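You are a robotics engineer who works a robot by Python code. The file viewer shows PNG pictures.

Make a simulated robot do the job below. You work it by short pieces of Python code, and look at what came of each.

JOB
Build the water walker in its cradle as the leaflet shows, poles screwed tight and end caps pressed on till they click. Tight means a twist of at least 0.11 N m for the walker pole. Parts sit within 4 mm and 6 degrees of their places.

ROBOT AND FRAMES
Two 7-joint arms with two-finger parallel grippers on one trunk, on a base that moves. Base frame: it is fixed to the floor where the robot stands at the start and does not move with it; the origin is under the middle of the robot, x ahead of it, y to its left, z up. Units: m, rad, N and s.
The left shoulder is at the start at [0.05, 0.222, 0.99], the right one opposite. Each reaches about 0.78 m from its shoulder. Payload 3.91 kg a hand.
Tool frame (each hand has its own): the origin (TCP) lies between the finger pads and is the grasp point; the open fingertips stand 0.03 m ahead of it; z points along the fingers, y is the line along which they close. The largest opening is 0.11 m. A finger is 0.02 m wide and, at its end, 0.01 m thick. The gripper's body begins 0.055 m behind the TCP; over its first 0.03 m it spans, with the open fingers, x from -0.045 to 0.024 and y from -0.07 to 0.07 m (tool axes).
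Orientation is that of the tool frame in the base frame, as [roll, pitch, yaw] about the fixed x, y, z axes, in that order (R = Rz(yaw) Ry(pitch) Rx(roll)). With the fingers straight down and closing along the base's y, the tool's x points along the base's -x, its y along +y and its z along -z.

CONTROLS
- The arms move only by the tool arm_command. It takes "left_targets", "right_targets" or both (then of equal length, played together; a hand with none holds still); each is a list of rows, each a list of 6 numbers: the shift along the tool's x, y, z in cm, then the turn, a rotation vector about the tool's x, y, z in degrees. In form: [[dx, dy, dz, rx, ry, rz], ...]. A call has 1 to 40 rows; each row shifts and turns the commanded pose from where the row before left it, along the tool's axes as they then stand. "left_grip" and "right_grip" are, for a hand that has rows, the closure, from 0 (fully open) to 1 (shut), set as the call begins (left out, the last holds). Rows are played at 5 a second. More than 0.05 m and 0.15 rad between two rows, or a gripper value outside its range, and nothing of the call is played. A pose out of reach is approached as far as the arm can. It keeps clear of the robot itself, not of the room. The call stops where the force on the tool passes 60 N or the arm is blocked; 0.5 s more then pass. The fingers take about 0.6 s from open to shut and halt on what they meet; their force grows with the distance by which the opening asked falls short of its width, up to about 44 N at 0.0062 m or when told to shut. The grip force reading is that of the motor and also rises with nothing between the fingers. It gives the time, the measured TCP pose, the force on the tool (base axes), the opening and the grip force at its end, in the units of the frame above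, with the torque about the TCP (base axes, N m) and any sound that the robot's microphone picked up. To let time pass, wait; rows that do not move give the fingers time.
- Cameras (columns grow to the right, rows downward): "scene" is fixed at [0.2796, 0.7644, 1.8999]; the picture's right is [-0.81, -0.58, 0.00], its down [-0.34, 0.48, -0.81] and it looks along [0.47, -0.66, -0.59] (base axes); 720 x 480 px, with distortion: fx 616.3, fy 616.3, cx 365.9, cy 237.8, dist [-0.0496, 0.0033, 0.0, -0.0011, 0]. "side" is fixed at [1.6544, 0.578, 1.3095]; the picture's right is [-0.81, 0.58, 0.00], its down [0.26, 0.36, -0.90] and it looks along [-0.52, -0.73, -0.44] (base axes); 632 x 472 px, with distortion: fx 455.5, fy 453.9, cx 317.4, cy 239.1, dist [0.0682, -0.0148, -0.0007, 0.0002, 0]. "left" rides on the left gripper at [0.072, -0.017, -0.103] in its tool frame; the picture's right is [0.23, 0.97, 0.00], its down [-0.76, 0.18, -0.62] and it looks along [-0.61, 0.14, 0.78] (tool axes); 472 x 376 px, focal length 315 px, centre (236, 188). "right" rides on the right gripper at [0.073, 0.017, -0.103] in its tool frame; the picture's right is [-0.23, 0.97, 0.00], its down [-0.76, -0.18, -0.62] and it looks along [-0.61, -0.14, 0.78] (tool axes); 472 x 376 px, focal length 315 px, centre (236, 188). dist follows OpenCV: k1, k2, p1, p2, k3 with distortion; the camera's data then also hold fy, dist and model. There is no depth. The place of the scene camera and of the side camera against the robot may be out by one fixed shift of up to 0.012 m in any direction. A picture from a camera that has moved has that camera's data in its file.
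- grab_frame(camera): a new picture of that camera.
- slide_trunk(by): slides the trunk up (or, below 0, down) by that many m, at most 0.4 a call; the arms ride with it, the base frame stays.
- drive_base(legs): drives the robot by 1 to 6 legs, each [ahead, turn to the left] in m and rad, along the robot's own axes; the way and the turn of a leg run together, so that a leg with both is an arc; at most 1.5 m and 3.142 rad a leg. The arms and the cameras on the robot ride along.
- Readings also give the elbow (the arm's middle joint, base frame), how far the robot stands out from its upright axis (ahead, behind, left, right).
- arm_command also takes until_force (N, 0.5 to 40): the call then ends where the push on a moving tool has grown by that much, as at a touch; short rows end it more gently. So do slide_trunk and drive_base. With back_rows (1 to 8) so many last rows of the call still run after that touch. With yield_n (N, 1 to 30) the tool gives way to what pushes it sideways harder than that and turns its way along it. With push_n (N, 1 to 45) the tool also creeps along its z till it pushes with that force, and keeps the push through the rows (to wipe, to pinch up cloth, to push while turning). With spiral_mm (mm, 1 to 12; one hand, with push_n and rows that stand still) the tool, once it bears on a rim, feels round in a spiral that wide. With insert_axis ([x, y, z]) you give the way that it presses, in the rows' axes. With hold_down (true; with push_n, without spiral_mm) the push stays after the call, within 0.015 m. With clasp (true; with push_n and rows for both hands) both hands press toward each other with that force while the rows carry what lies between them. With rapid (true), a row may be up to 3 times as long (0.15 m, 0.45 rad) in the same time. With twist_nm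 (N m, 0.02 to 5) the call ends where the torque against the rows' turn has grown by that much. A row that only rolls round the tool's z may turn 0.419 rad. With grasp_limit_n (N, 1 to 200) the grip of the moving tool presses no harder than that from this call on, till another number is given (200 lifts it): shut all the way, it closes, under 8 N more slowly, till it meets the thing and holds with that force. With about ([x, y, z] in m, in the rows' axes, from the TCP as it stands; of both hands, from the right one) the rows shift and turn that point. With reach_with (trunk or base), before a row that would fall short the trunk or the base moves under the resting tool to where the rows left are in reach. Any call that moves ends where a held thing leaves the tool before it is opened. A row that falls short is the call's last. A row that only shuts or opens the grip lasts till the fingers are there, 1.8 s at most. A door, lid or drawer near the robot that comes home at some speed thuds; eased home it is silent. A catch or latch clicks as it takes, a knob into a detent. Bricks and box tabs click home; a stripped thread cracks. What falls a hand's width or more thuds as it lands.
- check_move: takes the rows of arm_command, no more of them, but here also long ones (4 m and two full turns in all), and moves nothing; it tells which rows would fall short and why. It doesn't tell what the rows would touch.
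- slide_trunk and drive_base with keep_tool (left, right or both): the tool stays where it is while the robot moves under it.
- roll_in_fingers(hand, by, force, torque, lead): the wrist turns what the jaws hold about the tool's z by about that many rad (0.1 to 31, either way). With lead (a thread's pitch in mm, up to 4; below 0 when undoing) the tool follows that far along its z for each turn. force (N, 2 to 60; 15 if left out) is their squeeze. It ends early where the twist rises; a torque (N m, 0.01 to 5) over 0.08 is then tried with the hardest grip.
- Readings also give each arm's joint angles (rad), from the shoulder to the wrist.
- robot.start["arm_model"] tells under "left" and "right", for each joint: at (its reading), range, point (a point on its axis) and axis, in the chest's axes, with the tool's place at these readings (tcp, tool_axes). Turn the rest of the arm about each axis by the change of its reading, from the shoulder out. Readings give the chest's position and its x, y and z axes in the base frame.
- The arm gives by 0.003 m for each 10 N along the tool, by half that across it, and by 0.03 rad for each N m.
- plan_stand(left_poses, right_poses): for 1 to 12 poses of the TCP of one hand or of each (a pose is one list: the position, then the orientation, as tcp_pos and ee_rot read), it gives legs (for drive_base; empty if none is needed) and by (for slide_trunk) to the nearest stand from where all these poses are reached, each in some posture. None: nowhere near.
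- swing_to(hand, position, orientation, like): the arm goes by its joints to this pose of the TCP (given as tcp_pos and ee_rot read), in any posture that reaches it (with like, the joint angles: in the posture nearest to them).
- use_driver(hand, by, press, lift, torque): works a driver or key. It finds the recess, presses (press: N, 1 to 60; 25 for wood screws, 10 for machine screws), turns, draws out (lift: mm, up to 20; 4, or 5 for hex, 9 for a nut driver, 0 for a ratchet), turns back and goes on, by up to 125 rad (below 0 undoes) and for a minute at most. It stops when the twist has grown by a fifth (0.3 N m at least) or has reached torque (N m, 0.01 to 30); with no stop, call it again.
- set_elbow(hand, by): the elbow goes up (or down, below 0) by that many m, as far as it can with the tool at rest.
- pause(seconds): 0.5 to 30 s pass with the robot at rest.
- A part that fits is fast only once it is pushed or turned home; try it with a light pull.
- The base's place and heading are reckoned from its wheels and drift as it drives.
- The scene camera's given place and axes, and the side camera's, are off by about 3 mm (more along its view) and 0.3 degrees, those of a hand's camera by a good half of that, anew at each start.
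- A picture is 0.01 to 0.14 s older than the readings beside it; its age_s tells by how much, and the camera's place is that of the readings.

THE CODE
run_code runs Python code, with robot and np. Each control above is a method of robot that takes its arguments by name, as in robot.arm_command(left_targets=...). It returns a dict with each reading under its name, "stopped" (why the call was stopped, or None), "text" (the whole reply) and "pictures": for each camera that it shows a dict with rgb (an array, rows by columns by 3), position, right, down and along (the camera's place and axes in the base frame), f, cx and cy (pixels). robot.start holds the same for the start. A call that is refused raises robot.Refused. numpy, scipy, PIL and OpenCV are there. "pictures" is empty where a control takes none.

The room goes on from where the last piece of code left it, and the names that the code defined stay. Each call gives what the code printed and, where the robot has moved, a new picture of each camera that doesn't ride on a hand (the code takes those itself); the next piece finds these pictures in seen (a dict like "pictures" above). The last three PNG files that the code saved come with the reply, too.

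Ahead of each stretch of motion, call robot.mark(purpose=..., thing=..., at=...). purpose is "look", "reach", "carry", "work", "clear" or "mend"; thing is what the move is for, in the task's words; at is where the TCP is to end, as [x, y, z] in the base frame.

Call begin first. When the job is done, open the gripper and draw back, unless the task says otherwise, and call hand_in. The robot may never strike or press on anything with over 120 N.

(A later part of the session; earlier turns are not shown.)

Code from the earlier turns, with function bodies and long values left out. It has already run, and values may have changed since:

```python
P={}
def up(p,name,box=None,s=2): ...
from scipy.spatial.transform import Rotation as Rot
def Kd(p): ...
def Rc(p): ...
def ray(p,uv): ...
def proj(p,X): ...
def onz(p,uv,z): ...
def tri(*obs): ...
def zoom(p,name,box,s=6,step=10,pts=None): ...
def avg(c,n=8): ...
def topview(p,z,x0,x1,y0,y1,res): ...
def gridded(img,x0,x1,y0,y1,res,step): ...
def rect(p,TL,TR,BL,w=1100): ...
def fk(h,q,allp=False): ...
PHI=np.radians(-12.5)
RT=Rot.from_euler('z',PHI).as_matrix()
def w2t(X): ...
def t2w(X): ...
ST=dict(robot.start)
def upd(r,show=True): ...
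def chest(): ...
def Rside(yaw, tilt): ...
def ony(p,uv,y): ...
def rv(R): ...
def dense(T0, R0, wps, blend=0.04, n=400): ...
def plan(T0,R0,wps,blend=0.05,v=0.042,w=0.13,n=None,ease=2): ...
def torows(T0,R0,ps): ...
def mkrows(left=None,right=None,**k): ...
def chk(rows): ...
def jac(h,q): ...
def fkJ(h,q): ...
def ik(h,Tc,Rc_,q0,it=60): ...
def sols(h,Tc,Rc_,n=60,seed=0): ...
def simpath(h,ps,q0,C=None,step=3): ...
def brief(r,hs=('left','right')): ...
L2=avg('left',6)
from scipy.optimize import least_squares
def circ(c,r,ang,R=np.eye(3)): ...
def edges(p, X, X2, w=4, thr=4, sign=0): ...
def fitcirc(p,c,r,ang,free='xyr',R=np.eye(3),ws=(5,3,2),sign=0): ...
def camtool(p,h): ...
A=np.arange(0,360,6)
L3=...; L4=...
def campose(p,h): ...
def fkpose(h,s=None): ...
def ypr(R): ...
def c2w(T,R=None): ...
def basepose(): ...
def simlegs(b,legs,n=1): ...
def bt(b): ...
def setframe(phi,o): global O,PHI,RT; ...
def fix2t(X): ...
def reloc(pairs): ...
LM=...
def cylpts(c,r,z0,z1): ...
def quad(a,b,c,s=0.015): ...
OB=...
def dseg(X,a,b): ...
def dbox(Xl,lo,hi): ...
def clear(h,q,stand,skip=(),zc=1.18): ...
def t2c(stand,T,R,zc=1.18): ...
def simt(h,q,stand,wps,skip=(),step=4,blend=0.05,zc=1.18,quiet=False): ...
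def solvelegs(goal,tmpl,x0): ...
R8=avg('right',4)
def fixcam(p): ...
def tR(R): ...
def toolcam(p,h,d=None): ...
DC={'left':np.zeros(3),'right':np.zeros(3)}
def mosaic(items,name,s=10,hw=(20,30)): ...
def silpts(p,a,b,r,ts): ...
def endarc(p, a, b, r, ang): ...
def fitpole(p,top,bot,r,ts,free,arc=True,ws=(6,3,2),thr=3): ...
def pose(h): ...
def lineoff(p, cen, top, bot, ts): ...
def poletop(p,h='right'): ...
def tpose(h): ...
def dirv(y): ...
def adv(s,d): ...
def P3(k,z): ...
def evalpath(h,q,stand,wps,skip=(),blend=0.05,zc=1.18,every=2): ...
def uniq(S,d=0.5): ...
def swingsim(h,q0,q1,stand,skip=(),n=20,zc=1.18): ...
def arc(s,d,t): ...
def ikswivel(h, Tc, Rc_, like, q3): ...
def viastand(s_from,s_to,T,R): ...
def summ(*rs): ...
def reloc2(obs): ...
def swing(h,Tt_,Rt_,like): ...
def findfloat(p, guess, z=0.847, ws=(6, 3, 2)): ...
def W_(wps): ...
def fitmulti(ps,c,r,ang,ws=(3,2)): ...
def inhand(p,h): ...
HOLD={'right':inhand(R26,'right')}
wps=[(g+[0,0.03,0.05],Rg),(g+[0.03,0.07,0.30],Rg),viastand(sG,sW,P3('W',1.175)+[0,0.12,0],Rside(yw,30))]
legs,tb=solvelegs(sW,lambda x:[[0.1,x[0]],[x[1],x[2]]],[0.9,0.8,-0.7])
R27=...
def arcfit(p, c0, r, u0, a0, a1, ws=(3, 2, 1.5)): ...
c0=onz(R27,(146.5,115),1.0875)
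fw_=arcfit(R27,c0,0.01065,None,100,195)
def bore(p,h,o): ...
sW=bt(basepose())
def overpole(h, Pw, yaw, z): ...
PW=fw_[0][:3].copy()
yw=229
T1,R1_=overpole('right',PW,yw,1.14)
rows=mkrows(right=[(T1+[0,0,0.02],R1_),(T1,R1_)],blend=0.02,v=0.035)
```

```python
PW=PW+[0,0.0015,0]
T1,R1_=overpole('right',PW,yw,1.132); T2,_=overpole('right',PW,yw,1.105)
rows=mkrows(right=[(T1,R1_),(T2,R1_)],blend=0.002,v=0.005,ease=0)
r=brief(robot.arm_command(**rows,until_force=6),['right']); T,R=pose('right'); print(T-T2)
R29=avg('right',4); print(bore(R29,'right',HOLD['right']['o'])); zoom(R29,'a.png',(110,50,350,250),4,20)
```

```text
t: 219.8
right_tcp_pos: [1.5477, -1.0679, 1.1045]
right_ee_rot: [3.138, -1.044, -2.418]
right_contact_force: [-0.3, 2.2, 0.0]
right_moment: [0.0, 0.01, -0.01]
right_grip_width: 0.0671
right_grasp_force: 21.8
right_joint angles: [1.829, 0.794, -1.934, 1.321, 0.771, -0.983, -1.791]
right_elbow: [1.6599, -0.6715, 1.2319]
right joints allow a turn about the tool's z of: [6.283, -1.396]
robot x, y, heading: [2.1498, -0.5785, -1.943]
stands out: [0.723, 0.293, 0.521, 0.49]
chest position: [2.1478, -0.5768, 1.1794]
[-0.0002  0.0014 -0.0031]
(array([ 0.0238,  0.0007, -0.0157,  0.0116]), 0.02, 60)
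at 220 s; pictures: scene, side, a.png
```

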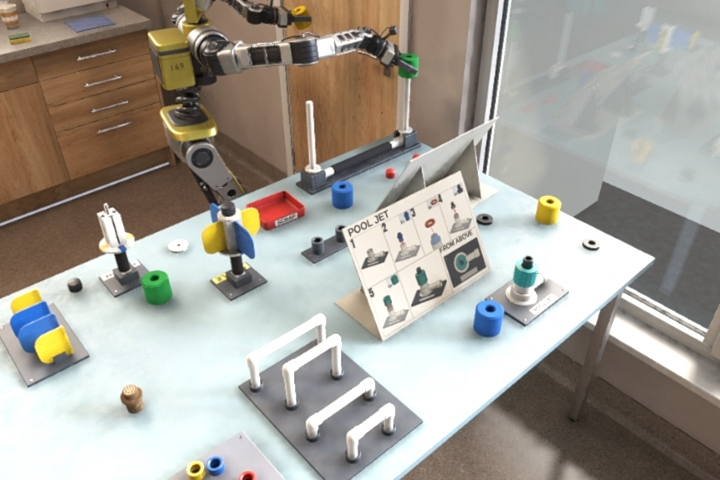

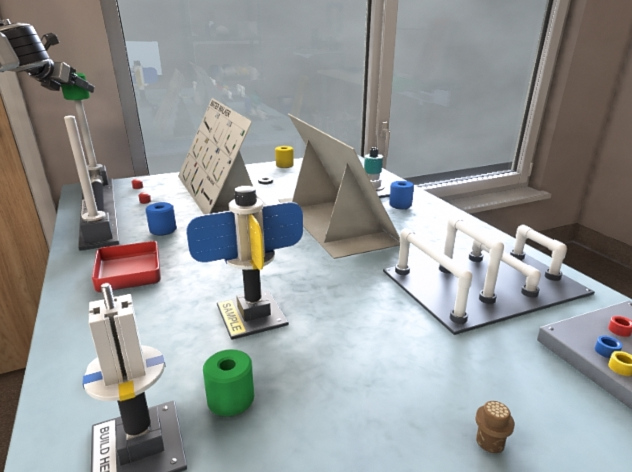

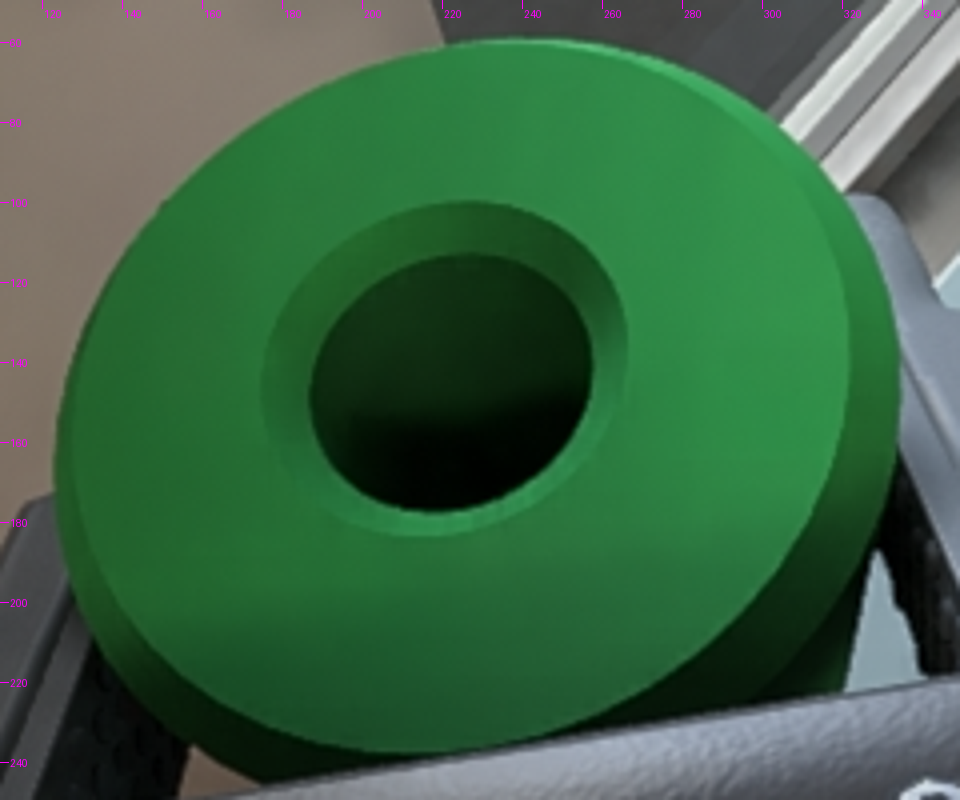

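```python
T,R=pose('right'); Tb=np.array([T[0],T[1]+0.0012,0.899])
simt('right',np.array(ST['right_joint angles']),sW,[(w2t(Tb),RT.T@R1_)],skip=('pW','sW'),quiet=True)
robot.mark(purpose='carry',thing='green float',at=[Tb[0],Tb[1],0.886])
rows=mkrows(right=[([Tb[0],Tb[1],T[2]-0.01],R1_),(Tb,R1_)],v=0.022,blend=0.005)
r=brief(robot.arm_command(**rows),['right']); T,R=pose('right'); print(T-Tb)
if not r['stopped'] and np.linalg.norm(ST['right_contact_force'])<10:
    r=brief(robot.arm_command(right_targets=torows(T,R,[(T-[0,0,0.004*i],R) for i in range(1,7)]),until_force=4),['right']); print(pose('right')[0])
R30=avg('right',4); zoom(R30,'a.png',(0,0,472,280),2,20); S30=avg('scene',4); zoom(S30,'b.png',(360,55,440,160),7,5)
```

```text
7 end [ 1.42  0.67 -2.    1.11  0.36 -0.78 -1.33] elbow [ 0.29 -0.39 -0.05] maxerr 0.000 margin 0.57 jump 0.09 (0.035, 'pN/upper', 5)
t: 222.6
right_tcp_pos: [1.5469, -1.0654, 0.9027]
right_ee_rot: [-3.129, -1.058, -2.422]
right_contact_force: [-0.5, 0.5, -1.0]
right_moment: [0.0, -0.03, -0.01]
right_grip_width: 0.0671
right_grasp_force: 21.9
right_joint angles: [1.414, 0.689, -1.977, 1.127, 0.353, -0.777, -1.339]
right_elbow: [1.6744, -0.6984, 1.1338]
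right joints allow a turn about the tool's z of: [6.283, -1.92]
robot x, y, heading: [2.1498, -0.5785, -1.943]
stands out: [0.72, 0.293, 0.521, 0.465]
chest position: [2.1478, -0.5769, 1.1791]
[-0.0004  0.0019  0.0013]
t: 224.1
right_tcp_pos: [1.5477, -1.0662, 0.8927]
right_ee_rot: [-3.128, -1.054, -2.422]
right_contact_force: [-0.3, 0.3, 0.6]
right_moment: [0.01, 0.0, -0.01]
right_grip_width: 0.0671
right_grasp_force: 22.1
right_joint angles: [1.389, 0.668, -1.972, 1.091, 0.339, -0.763, -1.325]
right_elbow: [1.6785, -0.7031, 1.1279]
right joints allow a turn about the tool's z of: [6.283, -1.92]
robot x, y, heading: [2.1498, -0.5785, -1.943]
stands out: [0.721, 0.293, 0.521, 0.46]
chest position: [2.1479, -0.5769, 1.179]
stopped in row 5 (right hand): the force on the tool changed by as much as was asked; the commanded pose now lies on the row's line, as far along as the tool got
[ 1.5491 -1.0664  0.8927]
at 224 s; pictures: scene, side, a.png, b.png
```

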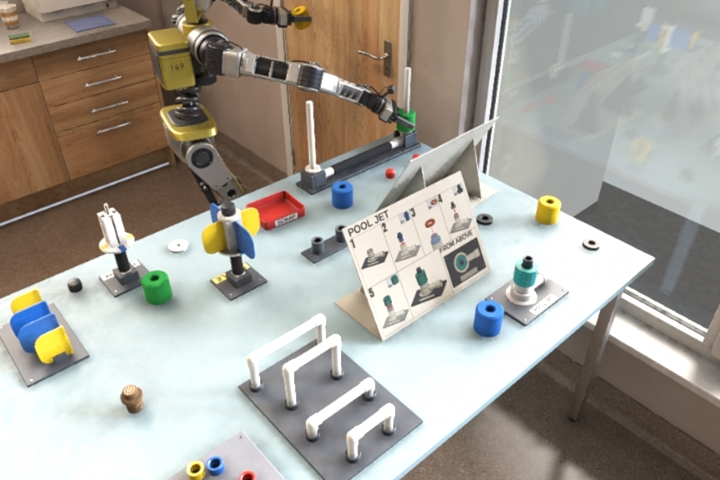

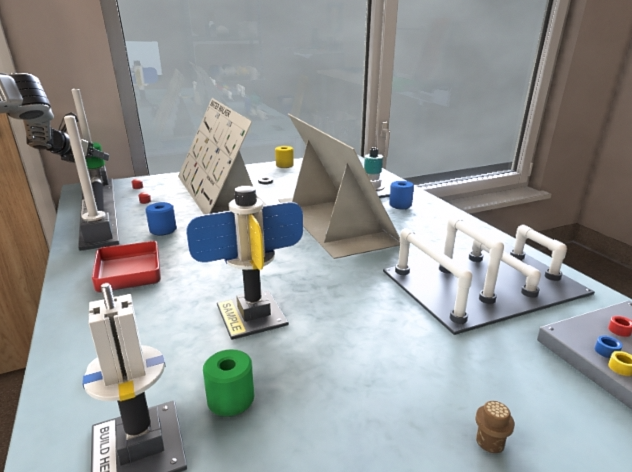

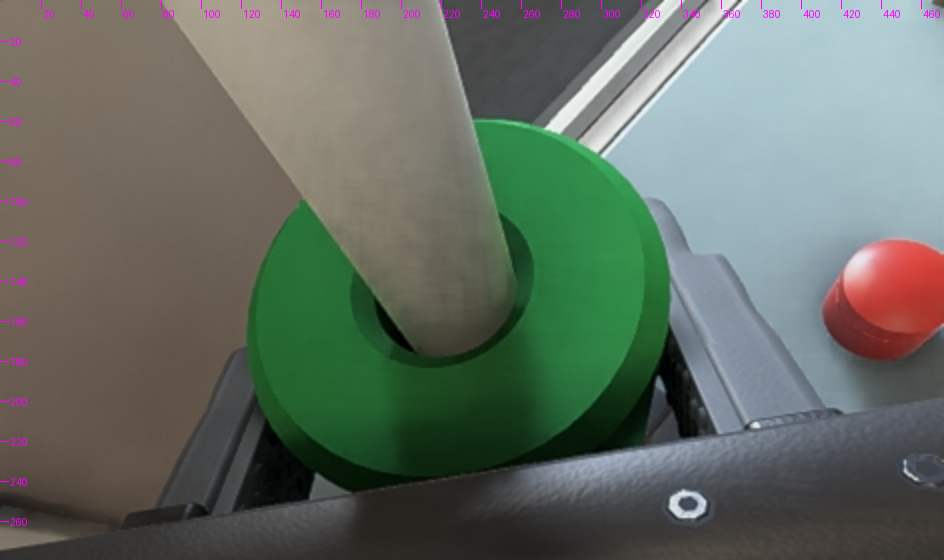

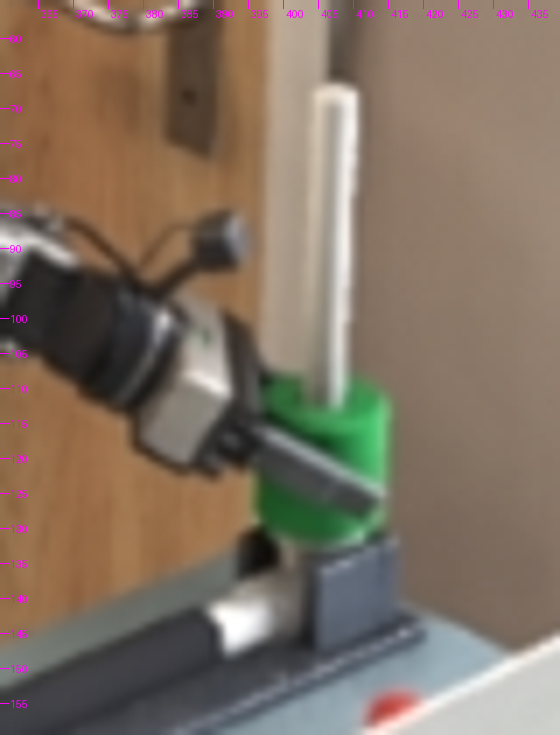

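```python
T,R=pose('right'); o=R@HOLD['right']['o']; setframe(PHI,T+o-RT@LM['W']); sW=bt(basepose()); print(sW)
OB['fW']=cylpts(LM['W'],0.035,0.85,0.92)
sF=np.array([1.39,0.645,-178]); Tt,Rt=tpose('right')
g=P3('G1',0.82); Rg=Rside(120,30)
legs,tb=solvelegs(sF,lambda x:[[x[0],x[1]],[x[2],0]],[0,-1.3,0.12])
wr=[(Tt-dirv(yw)*0.07+[0,0,0.075],Rt),(Tt-dirv(yw)*0.08+[0,0,0.22],None),viastand(sW,sF,g+[0.04,-0.12,0.36],Rside(140,30))]
Tl,Rl=c2w([0.42,0.35,0.02],Rside(25,30)); wl=[(w2t(Tl),RT.T@Rl)]
q1=simt('right',np.array(ST['right_joint angles']),sW,wr,skip=('fW','sW'),step=2,blend=0.08)
ql=simt('left',np.array(ST['left_joint angles']),sW,wl,quiet=True)
print(min(clear('right',q1,s) for s in tb),min(clear('left',ql,s) for s in tb))
for yaw in(114,120):
    Rg=Rside(yaw,30)
    q4=simt('right',q1,sF,[(g+[0.0,-0.04,0.27],Rg),(g+[0.005,-0.045,0.07],Rg),(g,Rg)],skip=('G1',),step=1)
```

```text
[   1.5231    0.6125 -103.7534]
[[-0.066, -1.296], [0.181, 0.0]] [[1.571, 0.651, -178.0], [1.39, 0.645, -178.0]]
   0 [ 1.42  0.7  -1.97  1.18  0.34 -0.81 -1.33] e 0.000 [ 0.28 -0.4  -0.04] (0.03, 'pN/upper')
   2 [ 1.54  0.84 -1.97  1.51  0.37 -1.01 -1.36] e 0.000 [ 0.26 -0.43 -0.01] (0.024, 'pN/upper')
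   4 [ 1.7   0.89 -1.93  1.68  0.51 -1.2  -1.46] e 0.000 [ 0.25 -0.44  0.02] (0.048, 'pW/fing')
   6 [ 1.85  0.92 -1.87  1.74  0.66 -1.37 -1.57] e 0.000 [ 0.24 -0.45  0.05] (0.044, 'pW/fing')
   8 [ 1.98  1.07 -1.84  1.86  0.74 -1.5  -1.66] e 0.000 [ 0.2  -0.47  0.06] (0.075, 'pW/fing')
   10 [ 2.04  1.15 -1.82  1.92  0.77 -1.55 -1.71] e 0.000 [ 0.18 -0.49  0.06] (0.095, 'pN/upper')
11 end [ 2.04  1.15 -1.82  1.92  0.77 -1.55 -1.71] elbow [ 0.18 -0.49  0.06] maxerr 0.000 margin 0.46 jump 0.19 (0.023, 'pN/upper', 1)
7 end [ 2.35  1.38 -1.89  2.38  0.96 -1.57 -1.8 ] elbow [0.11 0.51 0.05] maxerr 0.000 margin 0.07 jump 0.18 (0.172, 'wall/fing', 0)
(0.084, 'pN/block') (0.159, 'pN/body')
   0 [ 2.03  1.14 -1.83  1.89  0.75 -1.56 -1.68] e 0.000 [ 0.18 -0.48  0.06] (0.124, 'sample/fing')
   1 [ 1.99  1.12 -1.86  1.83  0.72 -1.57 -1.62] e 0.000 [ 0.19 -0.48  0.05] (0.113, 'sample/fing')
   2 [ 1.93  1.07 -1.89  1.72  0.69 -1.58 -1.54] e 0.000 [ 0.2  -0.47  0.05] (0.104, 'sample/fing')
   3 [ 1.87  1.02 -1.91  1.6   0.68 -1.59 -1.46] e 0.000 [ 0.22 -0.47  0.04] (0.088, 'sample/fing')
   4 [ 1.8   0.96 -1.93  1.49  0.68 -1.59 -1.38] e 0.000 [ 0.23 -0.46  0.04] (0.066, 'build/fing')
   5 [ 1.73  0.96 -1.95  1.46  0.65 -1.53 -1.32] e 0.000 [ 0.24 -0.45  0.02] (0.046, 'sample/fing')
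   6 [ 1.65  0.94 -1.97  1.44  0.62 -1.49 -1.24] e 0.000 [ 0.24 -0.45  0.01] (0.04, 'sample/fing')
   7 [ 1.57  0.91 -1.99  1.4   0.59 -1.44 -1.17] e 0.000 [ 0.25 -0.45 -0.01] (0.02, 'sample/wrist')
   8 [ 1.49  0.87 -2.01  1.34  0.57 -1.4  -1.1 ] e 0.000 [ 0.26 -0.44 -0.02] (0.01, 'sample/wrist')
   9 [ 1.41  0.82 -2.02  1.24  0.55 -1.32 -1.05] e 0.000 [ 0.26 -0.43 -0.04] (0.012, 'sample/fore')
   10 [ 1.33  0.78 -2.03  1.11  0.54 -1.22 -1.02] e 0.000 [ 0.27 -0.42 -0.06] (0.015, 'sample/fore')
   11 [ 1.27  0.74 -2.03  0.99  0.54 -1.14 -1.01] e 0.000 [ 0.27 -0.41 -0.08] (0.021, 'sample/fore')
   12 [ 1.24  0.72 -2.03  0.93  0.54 -1.1  -1.01] e 0.000 [ 0.27 -0.41 -0.08] (0.023, 'build/fing')
13 end [ 1.24  0.72 -2.03  0.93  0.54 -1.1  -1.01] elbow [ 0.27 -0.41 -0.08] maxerr 0.000 margin 0.42 jump 0.14 (0.01, 'sample/wrist', 8)
   0 [ 2.02  1.15 -1.84  1.89  0.75 -1.55 -1.68] e 0.000 [ 0.18 -0.49  0.06] (0.123, 'sample/fing')
   1 [ 1.98  1.13 -1.86  1.82  0.71 -1.54 -1.63] e 0.000 [ 0.19 -0.48  0.05] (0.109, 'sample/fing')
   2 [ 1.91  1.09 -1.89  1.71  0.68 -1.53 -1.55] e 0.000 [ 0.2  -0.48  0.05] (0.101, 'sample/fing')
   3 [ 1.83  1.03 -1.92  1.58  0.66 -1.53 -1.45] e 0.000 [ 0.22 -0.47  0.04] (0.072, 'sample/fing')
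   4 [ 1.76  1.02 -1.95  1.54  0.62 -1.47 -1.38] e 0.000 [ 0.22 -0.47  0.02] (0.048, 'sample/fing')
   5 [ 1.68  1.   -1.98  1.52  0.58 -1.42 -1.3 ] e 0.000 [ 0.23 -0.46  0.01] (0.04, 'sample/fing')
   6 [ 1.6   0.97 -2.    1.48  0.55 -1.38 -1.21] e 0.000 [ 0.23 -0.46 -0.  ] (0.034, 'sample/wrist')
   7 [ 1.52  0.93 -2.02  1.42  0.51 -1.33 -1.13] e 0.000 [ 0.24 -0.45 -0.02] (0.024, 'sample/wrist')
   8 [ 1.43  0.88 -2.04  1.33  0.49 -1.26 -1.07] e 0.000 [ 0.25 -0.44 -0.04] (0.027, 'sample/wrist')
   9 [ 1.34  0.84 -2.05  1.19  0.47 -1.16 -1.02] e 0.000 [ 0.25 -0.43 -0.06] (0.024, 'build/body')
   10 [ 1.29  0.8  -2.06  1.08  0.46 -1.08 -1.01] e 0.000 [ 0.26 -0.42 -0.07] (0.022, 'build/body')
   11 [ 1.25  0.78 -2.06  1.01  0.46 -1.04 -1.  ] e 0.000 [ 0.26 -0.42 -0.08] (0.02, 'build/fing')
12 end [ 1.25  0.78 -2.06  1.01  0.46 -1.04 -1.  ] elbow [ 0.26 -0.42 -0.08] maxerr 0.000 margin 0.46 jump 0.14 (0.02, 'build/fing', 11)
at 224 s; pictures: none, as the robot has not moved
```

```python
wr=[(Tt-dirv(yw)*0.055+[0,0,0.11],Rt),(Tt-dirv(yw)*0.075+[0,0,0.23],None),viastand(sW,sF,g+[0.04,-0.12,0.36],Rside(135,30))]
rows=mkrows(right=W_(wr),left=W_(wl),blend=0.08)
def lead0(rows,n=2): return {k:[[0]*6]*n+v for k,v in rows.items()}
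rows=lead0(rows)
robot.mark(purpose='clear',thing='green float',at=t2w(wr[-1][0]).tolist())
if chk(rows):
    r=brief(robot.arm_command(**rows,right_grip=0))
    if not r['stopped']:
        robot.mark(purpose='reach',thing='green float',at=t2w(g).tolist())
        brief(robot.drive_base(legs=legs),[]); print(bt(basepose()))
        R31=avg('right',4);L31=avg('left',4)
        zoom(R31,'a.png',(0,0,472,280),3,20,pts=proj(R31,[t2w(LM[k]) for k in ['G1','bp1','bp2','bp3','sp1','sp2']])); zoom(L31,'b.png',(0,0,472,280),3,20,pts=proj(L31,[t2w(LM[k]) for k in ['C1','C2','B1']]))
```

```text
13 rows: every row is in reach
t: 227.4
left_tcp_pos: [2.3194, -1.0933, 1.1963]
left_ee_rot: [-3.137, -1.048, -1.508]
left_contact_force: [-0.2, -0.4, -0.2]
left_moment: [0.0, -0.01, 0.0]
left_grip_width: 0.0672
left_grasp_force: 25.9
left_joint angles: [2.297, 1.368, -1.847, 2.386, 0.949, -1.588, -1.787]
left_elbow: [2.5847, -0.8666, 1.2256]
right_tcp_pos: [1.5704, -0.9121, 1.1781]
right_ee_rot: [3.138, -1.047, -2.758]
right_contact_force: [0.2, -0.1, -0.4]
right_moment: [-0.04, -0.02, 0.01]
right_grip_width: 0.1103
right_grasp_force: 0.0
right_joint angles: [2.021, 1.105, -1.813, 1.874, 0.761, -1.623, -1.653]
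right_elbow: [1.6339, -0.5794, 1.2395]
left joints allow a turn about the tool's z of: [1.222, -4.712]
right joints allow a turn about the tool's z of: [6.283, -1.396]
robot x, y, heading: [2.1498, -0.5785, -1.943]
stands out: [0.59, 0.293, 0.573, 0.546]
chest position: [2.1479, -0.5769, 1.179]
t: 232.4
robot x, y, heading: [2.0202, -0.53, 3.049]
stands out: [0.591, 0.293, 0.573, 0.546]
chest position: [2.0231, -0.5295, 1.1794]
[  1.3931   0.6432 182.2511]
at 232 s; pictures: scene, side, a.png, b.png
```

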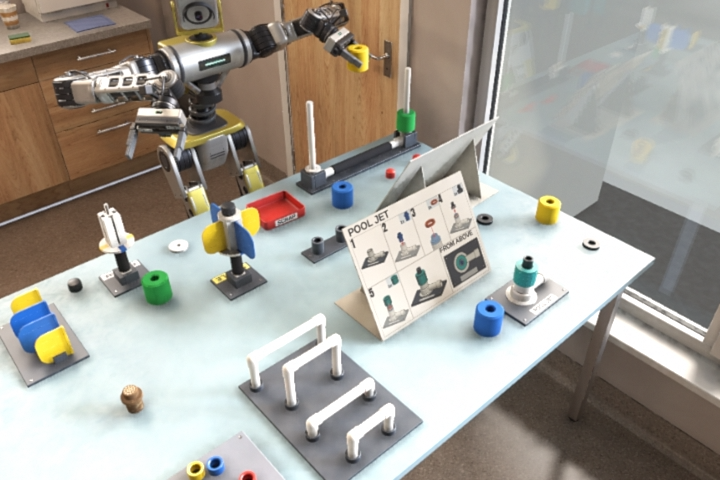

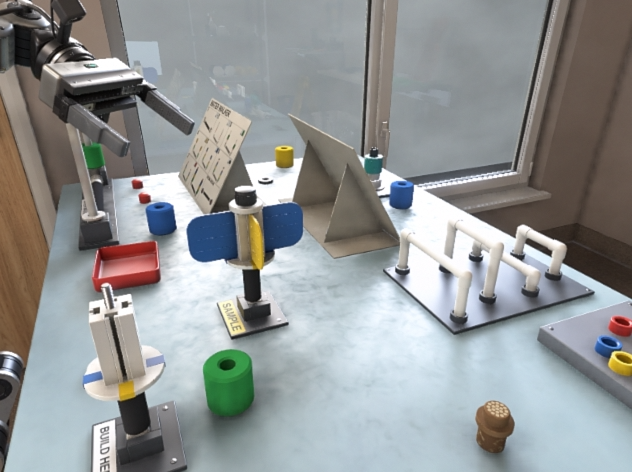

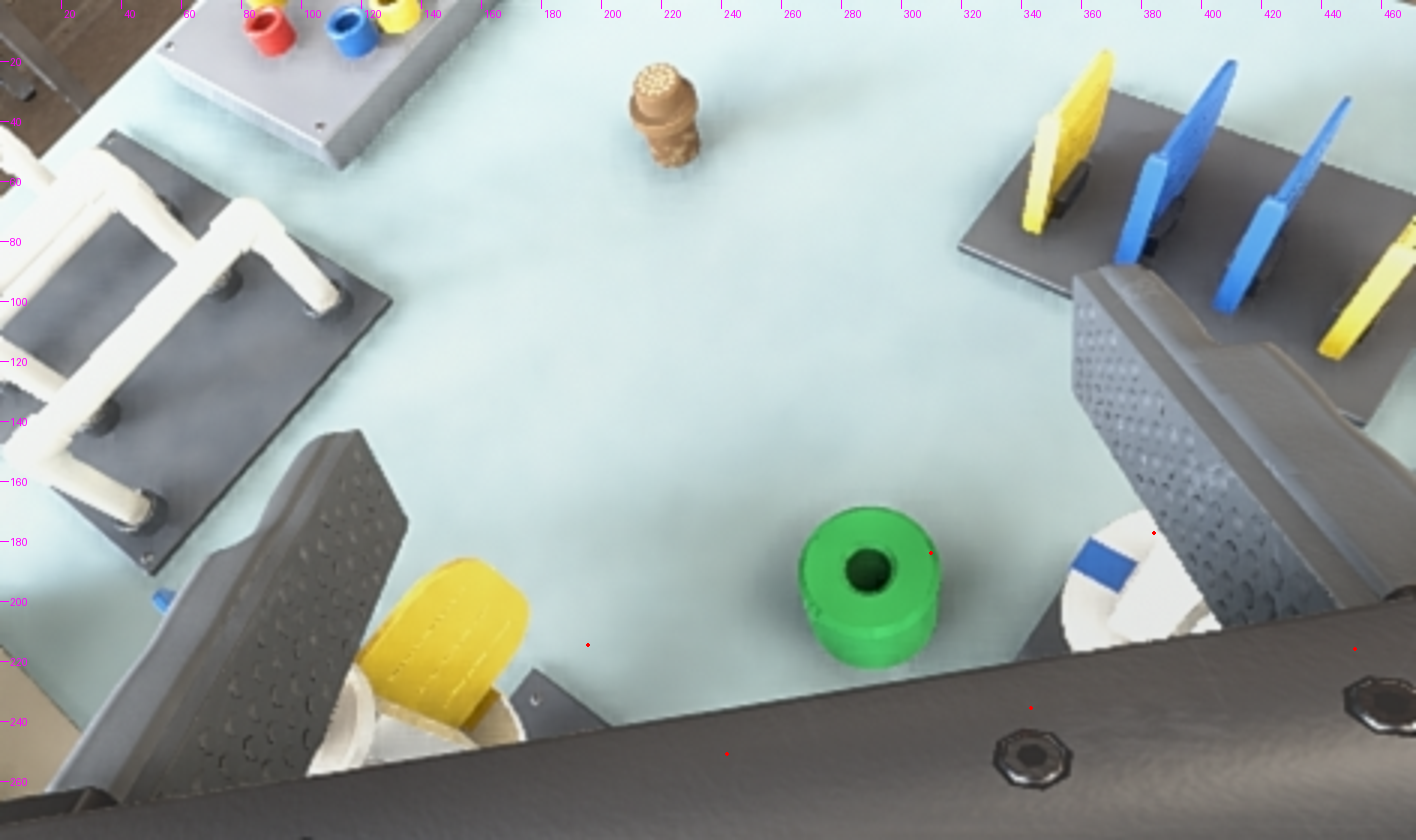

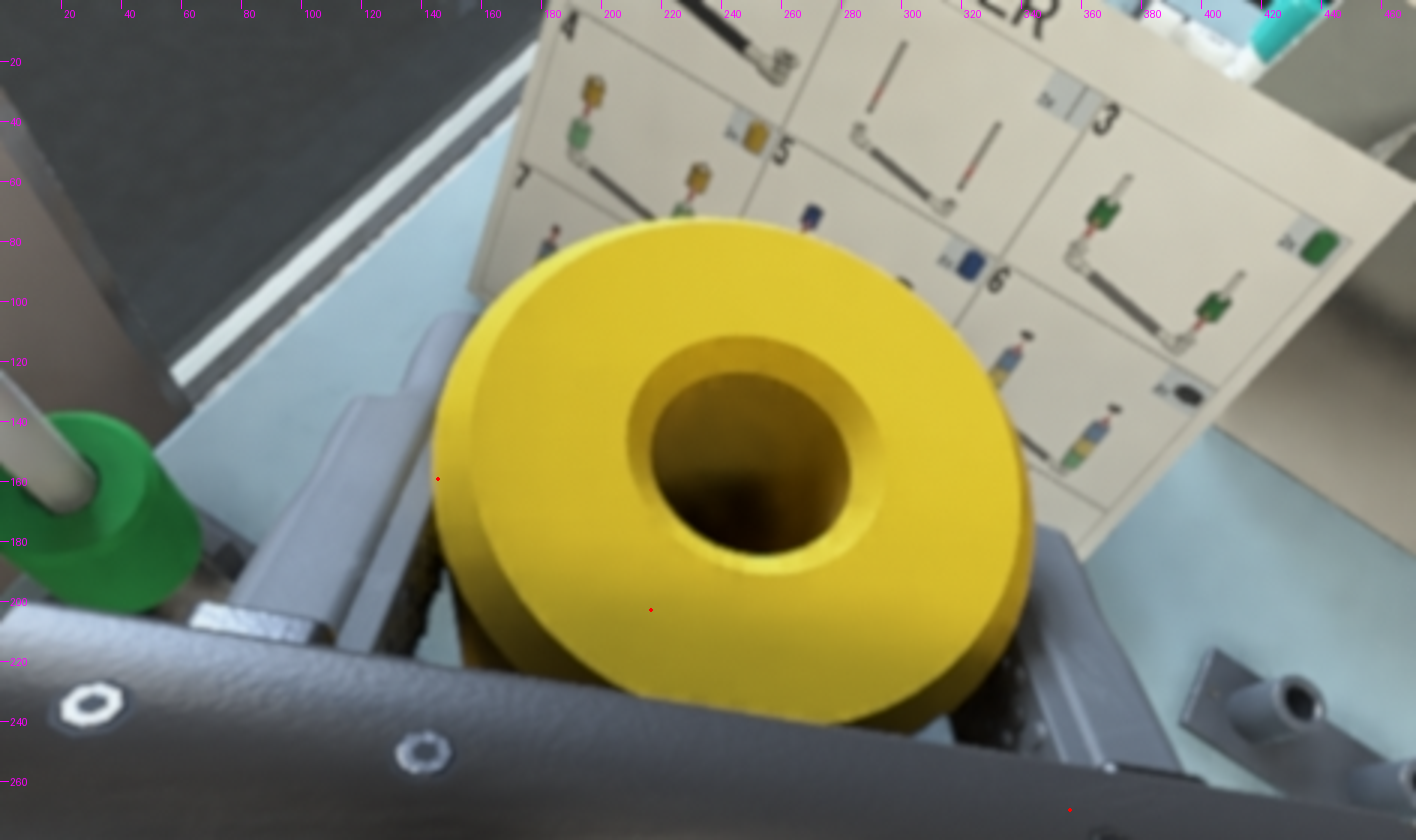

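```python
LM['hp']=fix2t([1.0607,0.1753,0.793]);LM['G1'][2]=0.849
reloc2([(R31,(289,188.5),LM['G1']),(R31,(177.5,222.5),LM['sp1']),(R31,(130,99.5),LM['hp']),(L31,(20,159),P3('W',0.92)),(L31,(432,234.5),P3('P2',0.83))])
def findfloat(p,guess,z=0.8465,ws=(6,3,2)): return fitcirc(p,[guess[0],guess[1],z],0.0116,A,free='xy',ws=ws)
f=findfloat(R31,t2w(LM['G1'])); print(f,w2t(f[0][:3]))
sF=bt(basepose()); g=np.r_[w2t(f[0][:3])[:2],0.821]
print('disc',w2t(arcfit(R31,t2w(P3('BLD',0.912)),0.046,None,110,200)[0][:3]))
for yaw in(118,123):
  for off in([0.0,-0.04],[0.005,-0.05]):
    Rg=Rside(yaw,30)
    q4,a=evalpath('right',np.array(ST['right_joint angles']),sF,[(g+[*off,0.27],Rg),(g+[*off,0.085],Rg),(g+[0.005,-0.025,0.04],Rg),(g,Rg)],skip=('G1',),every=1); print(yaw,off,a)
```

```text
res [ 0.2 -0.6  1.3 -1.   0.4 -0.9 -2.5 -0.7  2.1 -2.3] shift [-0.0044 -0.0031  0.0328] base [  1.3972   0.6467 180.3738]
(array([1.496 , 0.039 , 0.8465, 0.0116]), 0.19, 60) [0.8168 1.1606 0.8465]
disc [0.945  1.1934 0.912 ]
118 [0.0, -0.04] {'c': (0.018, 'sample/wrist'), 'e': 0.0, 'm': 0.39, 'j': 0.14, 'el': [0.27, -0.4, -0.09], 'n': 12}
118 [0.005, -0.05] {'c': (0.017, 'sample/wrist'), 'e': 0.0, 'm': 0.39, 'j': 0.14, 'el': [0.27, -0.4, -0.09], 'n': 12}
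123 [0.0, -0.04] {'c': (0.018, 'build/body'), 'e': 0.0, 'm': 0.4, 'j': 0.12, 'el': [0.27, -0.41, -0.08], 'n': 12}
123 [0.005, -0.05] {'c': (0.018, 'build/body'), 'e': 0.0, 'm': 0.4, 'j': 0.13, 'el': [0.27, -0.41, -0.08], 'n': 12}
at 232 s; pictures: none, as the robot has not moved
```

```python
Rg=Rside(120.5,30)
robot.mark(purpose='reach',thing='green float',at=t2w(g).tolist())
rows=mkrows(right=W_([(g+[0.003,-0.043,0.27],Rg),(g+[0.003,-0.043,0.075],Rg)]),v=0.035)
if chk(rows):
    r=brief(robot.arm_command(**rows,right_grip=0.09),['right'])
    R32=avg('right',3); f=findfloat(R32,f[0]); g2=np.r_[w2t(f[0][:3])[:2],0.821]; print(f,g2)
    wps=[(g2+[0.006,-0.022,0.036],Rg),(g2,Rg)]
    q4,a=evalpath('right',np.array(ST['right_joint angles']),sF,wps,skip=('G1',),every=1); print(a)
    if not r['stopped'] and np.linalg.norm(g2-g)<0.005 and a['c'][0]>0.012 and np.linalg.norm(ST['right_contact_force'])<3:
        g=g2; r=brief(robot.arm_command(**mkrows(right=W_(wps),v=0.025)),['right'])
        if not r['stopped'] and np.linalg.norm(ST['right_contact_force'])<3:
            r=brief(robot.arm_command(right_targets=[[0]*6],right_grip=1,grasp_limit_n=25),['right'])
            R33=avg('right',4); HOLD['right']=inhand(R33,'right'); up(np.hstack([R32['rgb'],R33['rgb']]),'a.png',s=1.5)
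```

```text
11 rows: every row is in reach
t: 235.0
right_tcp_pos: [1.4958, -0.0065, 0.8964]
right_ee_rot: [-3.141, -1.052, 2.002]
right_contact_force: [-0.3, 0.7, -0.2]
right_moment: [0.01, 0.0, 0.01]
right_grip_width: 0.1001
right_grasp_force: 0.0
right_joint angles: [1.422, 0.813, -2.004, 1.292, 0.489, -1.281, -1.098]
right_elbow: [1.8005, -0.0773, 1.1388]
right joints allow a turn about the tool's z of: [5.585, -2.094]
robot x, y, heading: [2.0219, -0.5334, 3.047]
stands out: [0.642, 0.293, 0.573, 0.528]
chest position: [2.023, -0.5294, 1.1799]
(array([1.4965, 0.0387, 0.8465, 0.0116]), 0.01, 60) [0.8173 1.1604 0.821 ]
{'c': (0.02, 'build/body'), 'e': 0.0, 'm': 0.54, 'j': 0.11, 'el': [0.27, -0.41, -0.08], 'n': 5}
t: 236.7
right_tcp_pos: [1.4933, 0.0388, 0.8232]
right_ee_rot: [3.14, -1.042, 2.008]
right_contact_force: [-0.1, 0.3, 0.6]
right_moment: [0.0, 0.01, 0.0]
right_grip_width: 0.1001
right_grasp_force: 0.1
right_joint angles: [1.237, 0.719, -1.997, 0.948, 0.461, -1.03, -1.065]
right_elbow: [1.7914, -0.1002, 1.0928]
right joints allow a turn about the tool's z of: [5.061, -2.094]
robot x, y, heading: [2.0219, -0.5335, 3.047]
stands out: [0.647, 0.293, 0.573, 0.573]
chest position: [2.023, -0.5295, 1.1799]
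t: 238.6
right_tcp_pos: [1.4951, 0.038, 0.8223]
right_ee_rot: [-3.136, -1.041, 1.996]
right_contact_force: [-0.2, 0.0, 0.9]
right_mean force: [-0.13, -0.06, 0.15]
right_moment: [0.05, -0.01, 0.03]
right_grip_width: 0.0674
right_grasp_force: 21.8
right_joint angles: [1.237, 0.724, -1.995, 0.953, 0.459, -1.028, -1.059]
right_elbow: [1.7913, -0.0989, 1.0979]
right joints allow a turn about the tool's z of: [5.061, -2.094]
robot x, y, heading: [2.0219, -0.5335, 3.047]
stands out: [0.632, 0.293, 0.573, 0.565]
chest position: [2.0229, -0.5295, 1.1799]
in hand (array([1.4964, 0.0375, 0.8481, 0.0116]), 0.01, 60) offset [ 0.0014 -0.0014  0.0256]
at 239 s; pictures: scene, side, a.png
```

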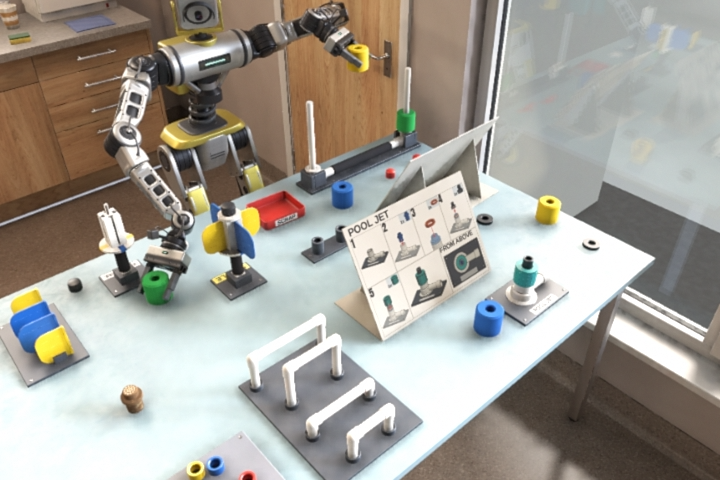

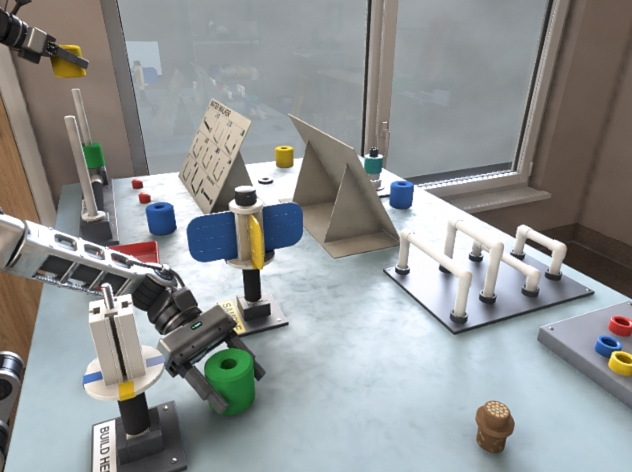

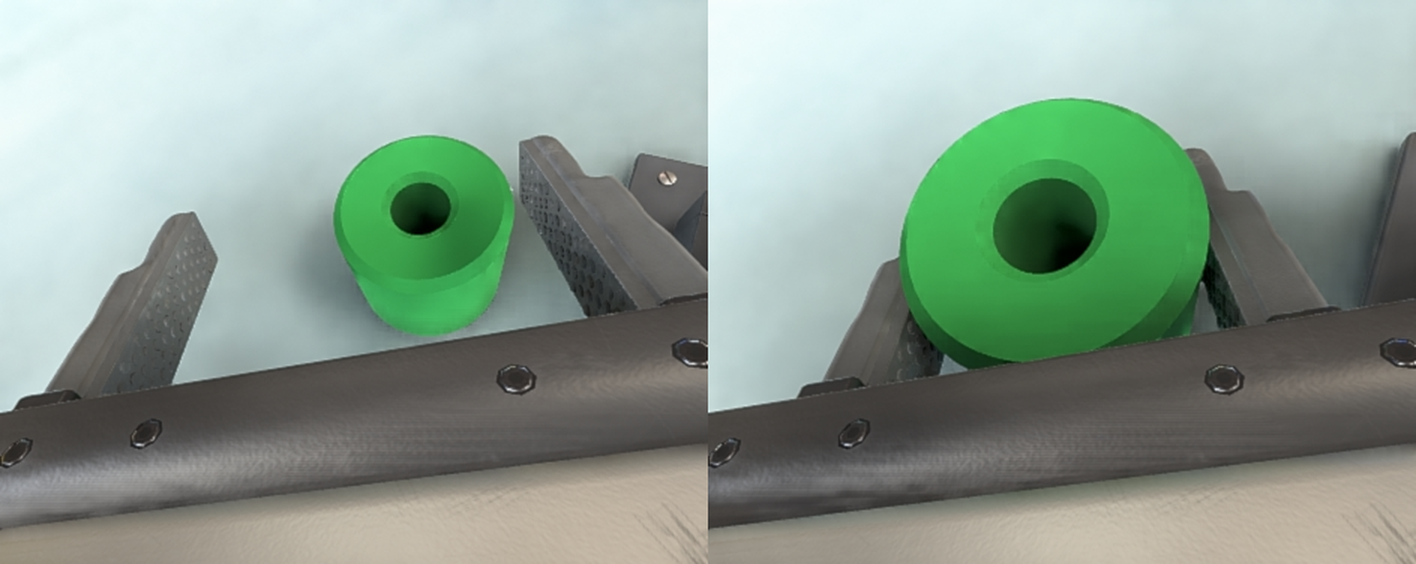

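```python
obsL=[((351.3,145.3),[.01,.056,.03]),((335,175.5),[-.0095,.056,.03]),((118.5,96.5),[.01,-.056,.03]),((118.5,134),[-.0095,-.056,.03])]
obsR=[((119.3,142.5),[.01,-.056,.03]),((135.8,173.5),[-.0095,-.056,.03]),((357,91.3),[.01,.056,.03]),((356.6,130),[-.0095,.056,.03])]
for h,ob,p in(('left',obsL,L2),('right',obsR,R8)):
    s=least_squares(lambda d:np.concatenate([proj(toolcam(p,h,d),X)[0]-uv for uv,X in ob]),np.zeros(3),x_scale=1e-3); print(h,s.x,s.fun.round(1))
uvs=proj(toolcam(L2,'left'),[o[1] for o in obsL]); mosaic([(P['left'],uvs[:2].mean(0),uvs),(P['left'],uvs[2:].mean(0),uvs),(L3,uvs[2:].mean(0),uvs)],'a.png',8,(18,30))
HOLD['left']=inhand(L4,'left'); print(HOLD, bore(L31,'left',HOLD['left']['o']))
def viewpose(k,yaw,ahead,left,z): return P3(k,z)-dirv(yaw)*ahead-dirv(yaw+90)*left
def seenat(h,T,R,X): return proj(toolcam(P[h],h),(np.atleast_2d(X)-T)@R).round(0)
OB.pop('G1',None)
Tr=viewpose('N',195,0.06,0.15,1.17); print(Tr,seenat('right',Tr,Rside(195,30),[P3('N',1.09),P3('N',1.0)]))
Tl=viewpose('W',228,0.07,0.125,1.18); print(Tl,seenat('left',Tl,Rside(228,30),[P3('W',1.09),P3('W',1.0)]),tpose('left')[0])
wr=[(g+[0.0,-0.035,0.04],Rg),(g+[0.0,-0.04,0.29],Rg),(Tr,Rside(195,30))]; wl=[(Tl,Rside(228,30))]
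q=simt('right',np.array(ST['right_joint angles']),sF,wr,quiet=True,blend=0.06); q=simt('right',q,sF,[(P3('N',1.15),Rside(210,30)),(P3('N',0.89),Rside(210,30))],skip=('pN','sN'),quiet=True)
q=simt('left',np.array(ST['left_joint angles']),sF,wl,quiet=True); q=simt('left',q,sF,[(P3('W',1.15),Rside(232,30)),(P3('W',0.96),Rside(232,30))],skip=('pW','sW','fW'),quiet=True)
```

```text
left [ 0.0036 -0.0008 -0.0018] [-0.1  0.1 -0.2  0.8  0.1 -0.6  0.1 -0.1]
right [-0.0002 -0.0001 -0.0001] [-0.1 -0.3  0.3  0.4 -0.1 -0.3  0.   0.2]
in hand (array([1.1009, 0.2579, 0.8441, 0.0116]), 0.19, 60) offset [-0.0024 -0.0004  0.0211]
{'right': {'o': array([ 0.0212,  0.0006, -0.0145]), 'ax': array([ 0.8627, -0.0042, -0.5057]), 'drop': np.float64(0.040506960420321536)}, 'left': {'o': array([ 0.0171,  0.0008, -0.0125]), 'ax': array([ 0.8654,  0.0012, -0.501 ]), 'drop': np.float64(0.04100236352865394)}} (array([ 0.017 ,  0.0009, -0.0117,  0.0116]), 0.19, 60)
[1.0149 0.6521 1.17  ] [[ 60. 180.]
 [121. 212.]]
[0.9481 0.1865 1.18  ] [[ 46.  99.]
 [ 80. 156.]] [0.9806 0.2975 1.197 ]
21 end [ 2.    0.42 -1.55  2.37  0.95 -1.58 -1.4 ] elbow [ 0.3  -0.32  0.12] maxerr 0.000 margin 0.11 jump 0.17 (0.024, 'build/body', 0)
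12 end [ 1.42 -0.12 -2.12  1.73  0.16 -1.24 -1.19] elbow [ 0.34 -0.17 -0.05] maxerr 0.000 margin 0.18 jump 0.11 (0.08, 'B1/fing', 11)
6 end [ 2.21  1.37 -1.93  2.1   0.76 -1.65 -1.72] elbow [0.12 0.51 0.04] maxerr 0.000 margin 0.14 jump 0.08 (0.092, 'pW/fing', 5)
10 end [ 1.98  1.67 -2.38  1.9   0.24 -1.07 -1.42] elbow [ 0.04  0.52 -0.02] maxerr 0.000 margin 0.18 jump 0.15 (0.115, 'wall/fing', 5)
at 239 s; pictures: z.png, a.png
```

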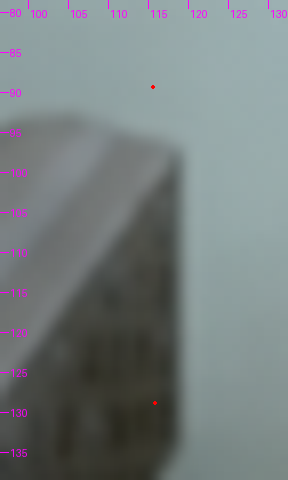

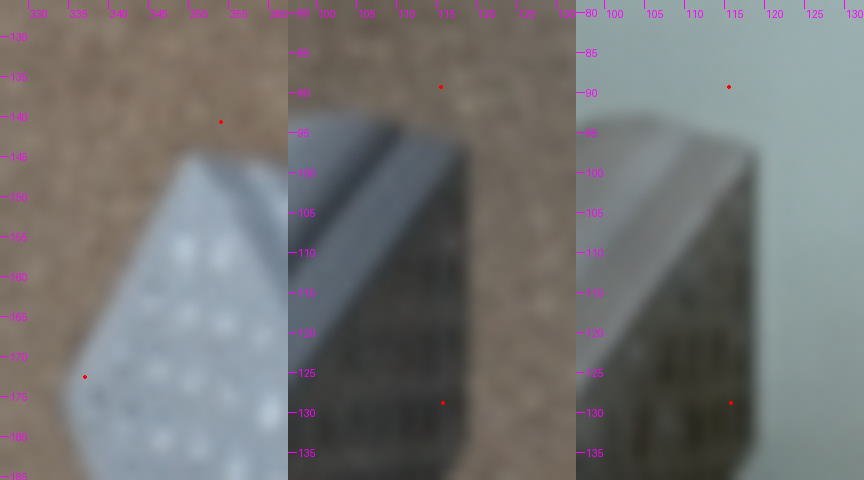

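```python
DC['left']=np.array([0.0036,-0.0008,-0.0018]); DREP={'left':np.array([0.0024,-0.0008,-0.0014]),'right':np.zeros(3)}
def corr(p,h):
    q=dict(p); q['position']=p['position']+campose(p,h)[1]@DREP[h]; return q
_avg=avg
def avg(c,n=4):
    p=_avg(c,n); return corr(p,c) if c in DREP else p
def pose(h):
    T,R=campose(avg(h,1),h); return T-R@DC[h],R
print(pose('left')[0],fkpose('left')[0])
HOLD['left']=inhand(corr(L4,'left'),'left'); HOLD['left']['o']=bore(L31,'left',HOLD['left']['o'])[0][:3]; print(HOLD['left'])
Tr=viewpose('N',203,0.075,0.125,1.155); print(seenat('right',Tr,Rside(203,30),[P3('N',1.09)]))
wr=[(g+[0.0,-0.035,0.04],Rg),(g+[0.0,-0.04,0.29],Rg),(Tr,Rside(203,30))]
q=simt('right',np.array(ST['right_joint angles']),sF,wr,quiet=True,blend=0.06)
rows=mkrows(right=W_(wr),left=W_(wl),blend=0.06)
robot.mark(purpose='carry',thing='green float',at=t2w(P3('N',0.893)).tolist())
if chk(rows):
    brief(robot.arm_command(**rows))
    R34=avg('right',4);L34=avg('left',4)
    zoom(R34,'a.png',(0,40,240,260),4,10,pts=proj(R34,[t2w(P3('N',1.09))])); zoom(L34,'b.png',(0,40,240,260),4,10,pts=proj(L34,[t2w(P3('W',1.09))]))
```

```text
[ 1.5744 -0.8359  1.1958] [ 1.5735 -0.8374  1.1957]
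in hand (array([1.101 , 0.2587, 0.8469, 0.0116]), 0.2, 60) offset [-0.002   0.0003  0.0251]
{'o': array([ 0.0206,  0.0001, -0.0134]), 'ax': array([ 0.8654,  0.0012, -0.501 ]), 'drop': np.float64(0.03976344029247603)}
[[ 77. 148.]]
22 end [ 1.96  0.44 -1.59  2.38  0.87 -1.45 -1.47] elbow [ 0.31 -0.33  0.11] maxerr 0.000 margin 0.09 jump 0.16 (0.024, 'build/body', 0)
22 rows: every row is in reach
t: 243.4
left_tcp_pos: [1.5301, -0.9435, 1.1806]
left_ee_rot: [-3.14, -1.043, -2.404]
left_contact_force: [1.0, 0.1, -0.1]
left_moment: [0.02, 0.0, 0.0]
left_grip_width: 0.0672
left_grasp_force: 25.9
left_joint angles: [2.18, 1.368, -1.887, 2.089, 0.766, -1.651, -1.74]
left_elbow: [1.8585, -1.0222, 1.2193]
right_tcp_pos: [1.6453, -0.5012, 1.1528]
right_ee_rot: [3.135, -1.044, -2.833]
right_contact_force: [0.9, -0.2, -0.6]
right_moment: [-0.01, 0.0, -0.01]
right_grip_width: 0.0674
right_grasp_force: 21.9
right_joint angles: [1.972, 0.436, -1.59, 2.386, 0.88, -1.45, -1.463]
right_elbow: [1.7486, -0.1715, 1.2903]
left joints allow a turn about the tool's z of: [1.222, -4.712]
right joints allow a turn about the tool's z of: [5.061, -2.269]
robot x, y, heading: [2.0219, -0.5334, 3.047]
stands out: [0.506, 0.293, 0.575, 0.388]
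chest position: [2.0224, -0.5287, 1.179]
at 243 s; pictures: scene, side, a.png, b.png
```

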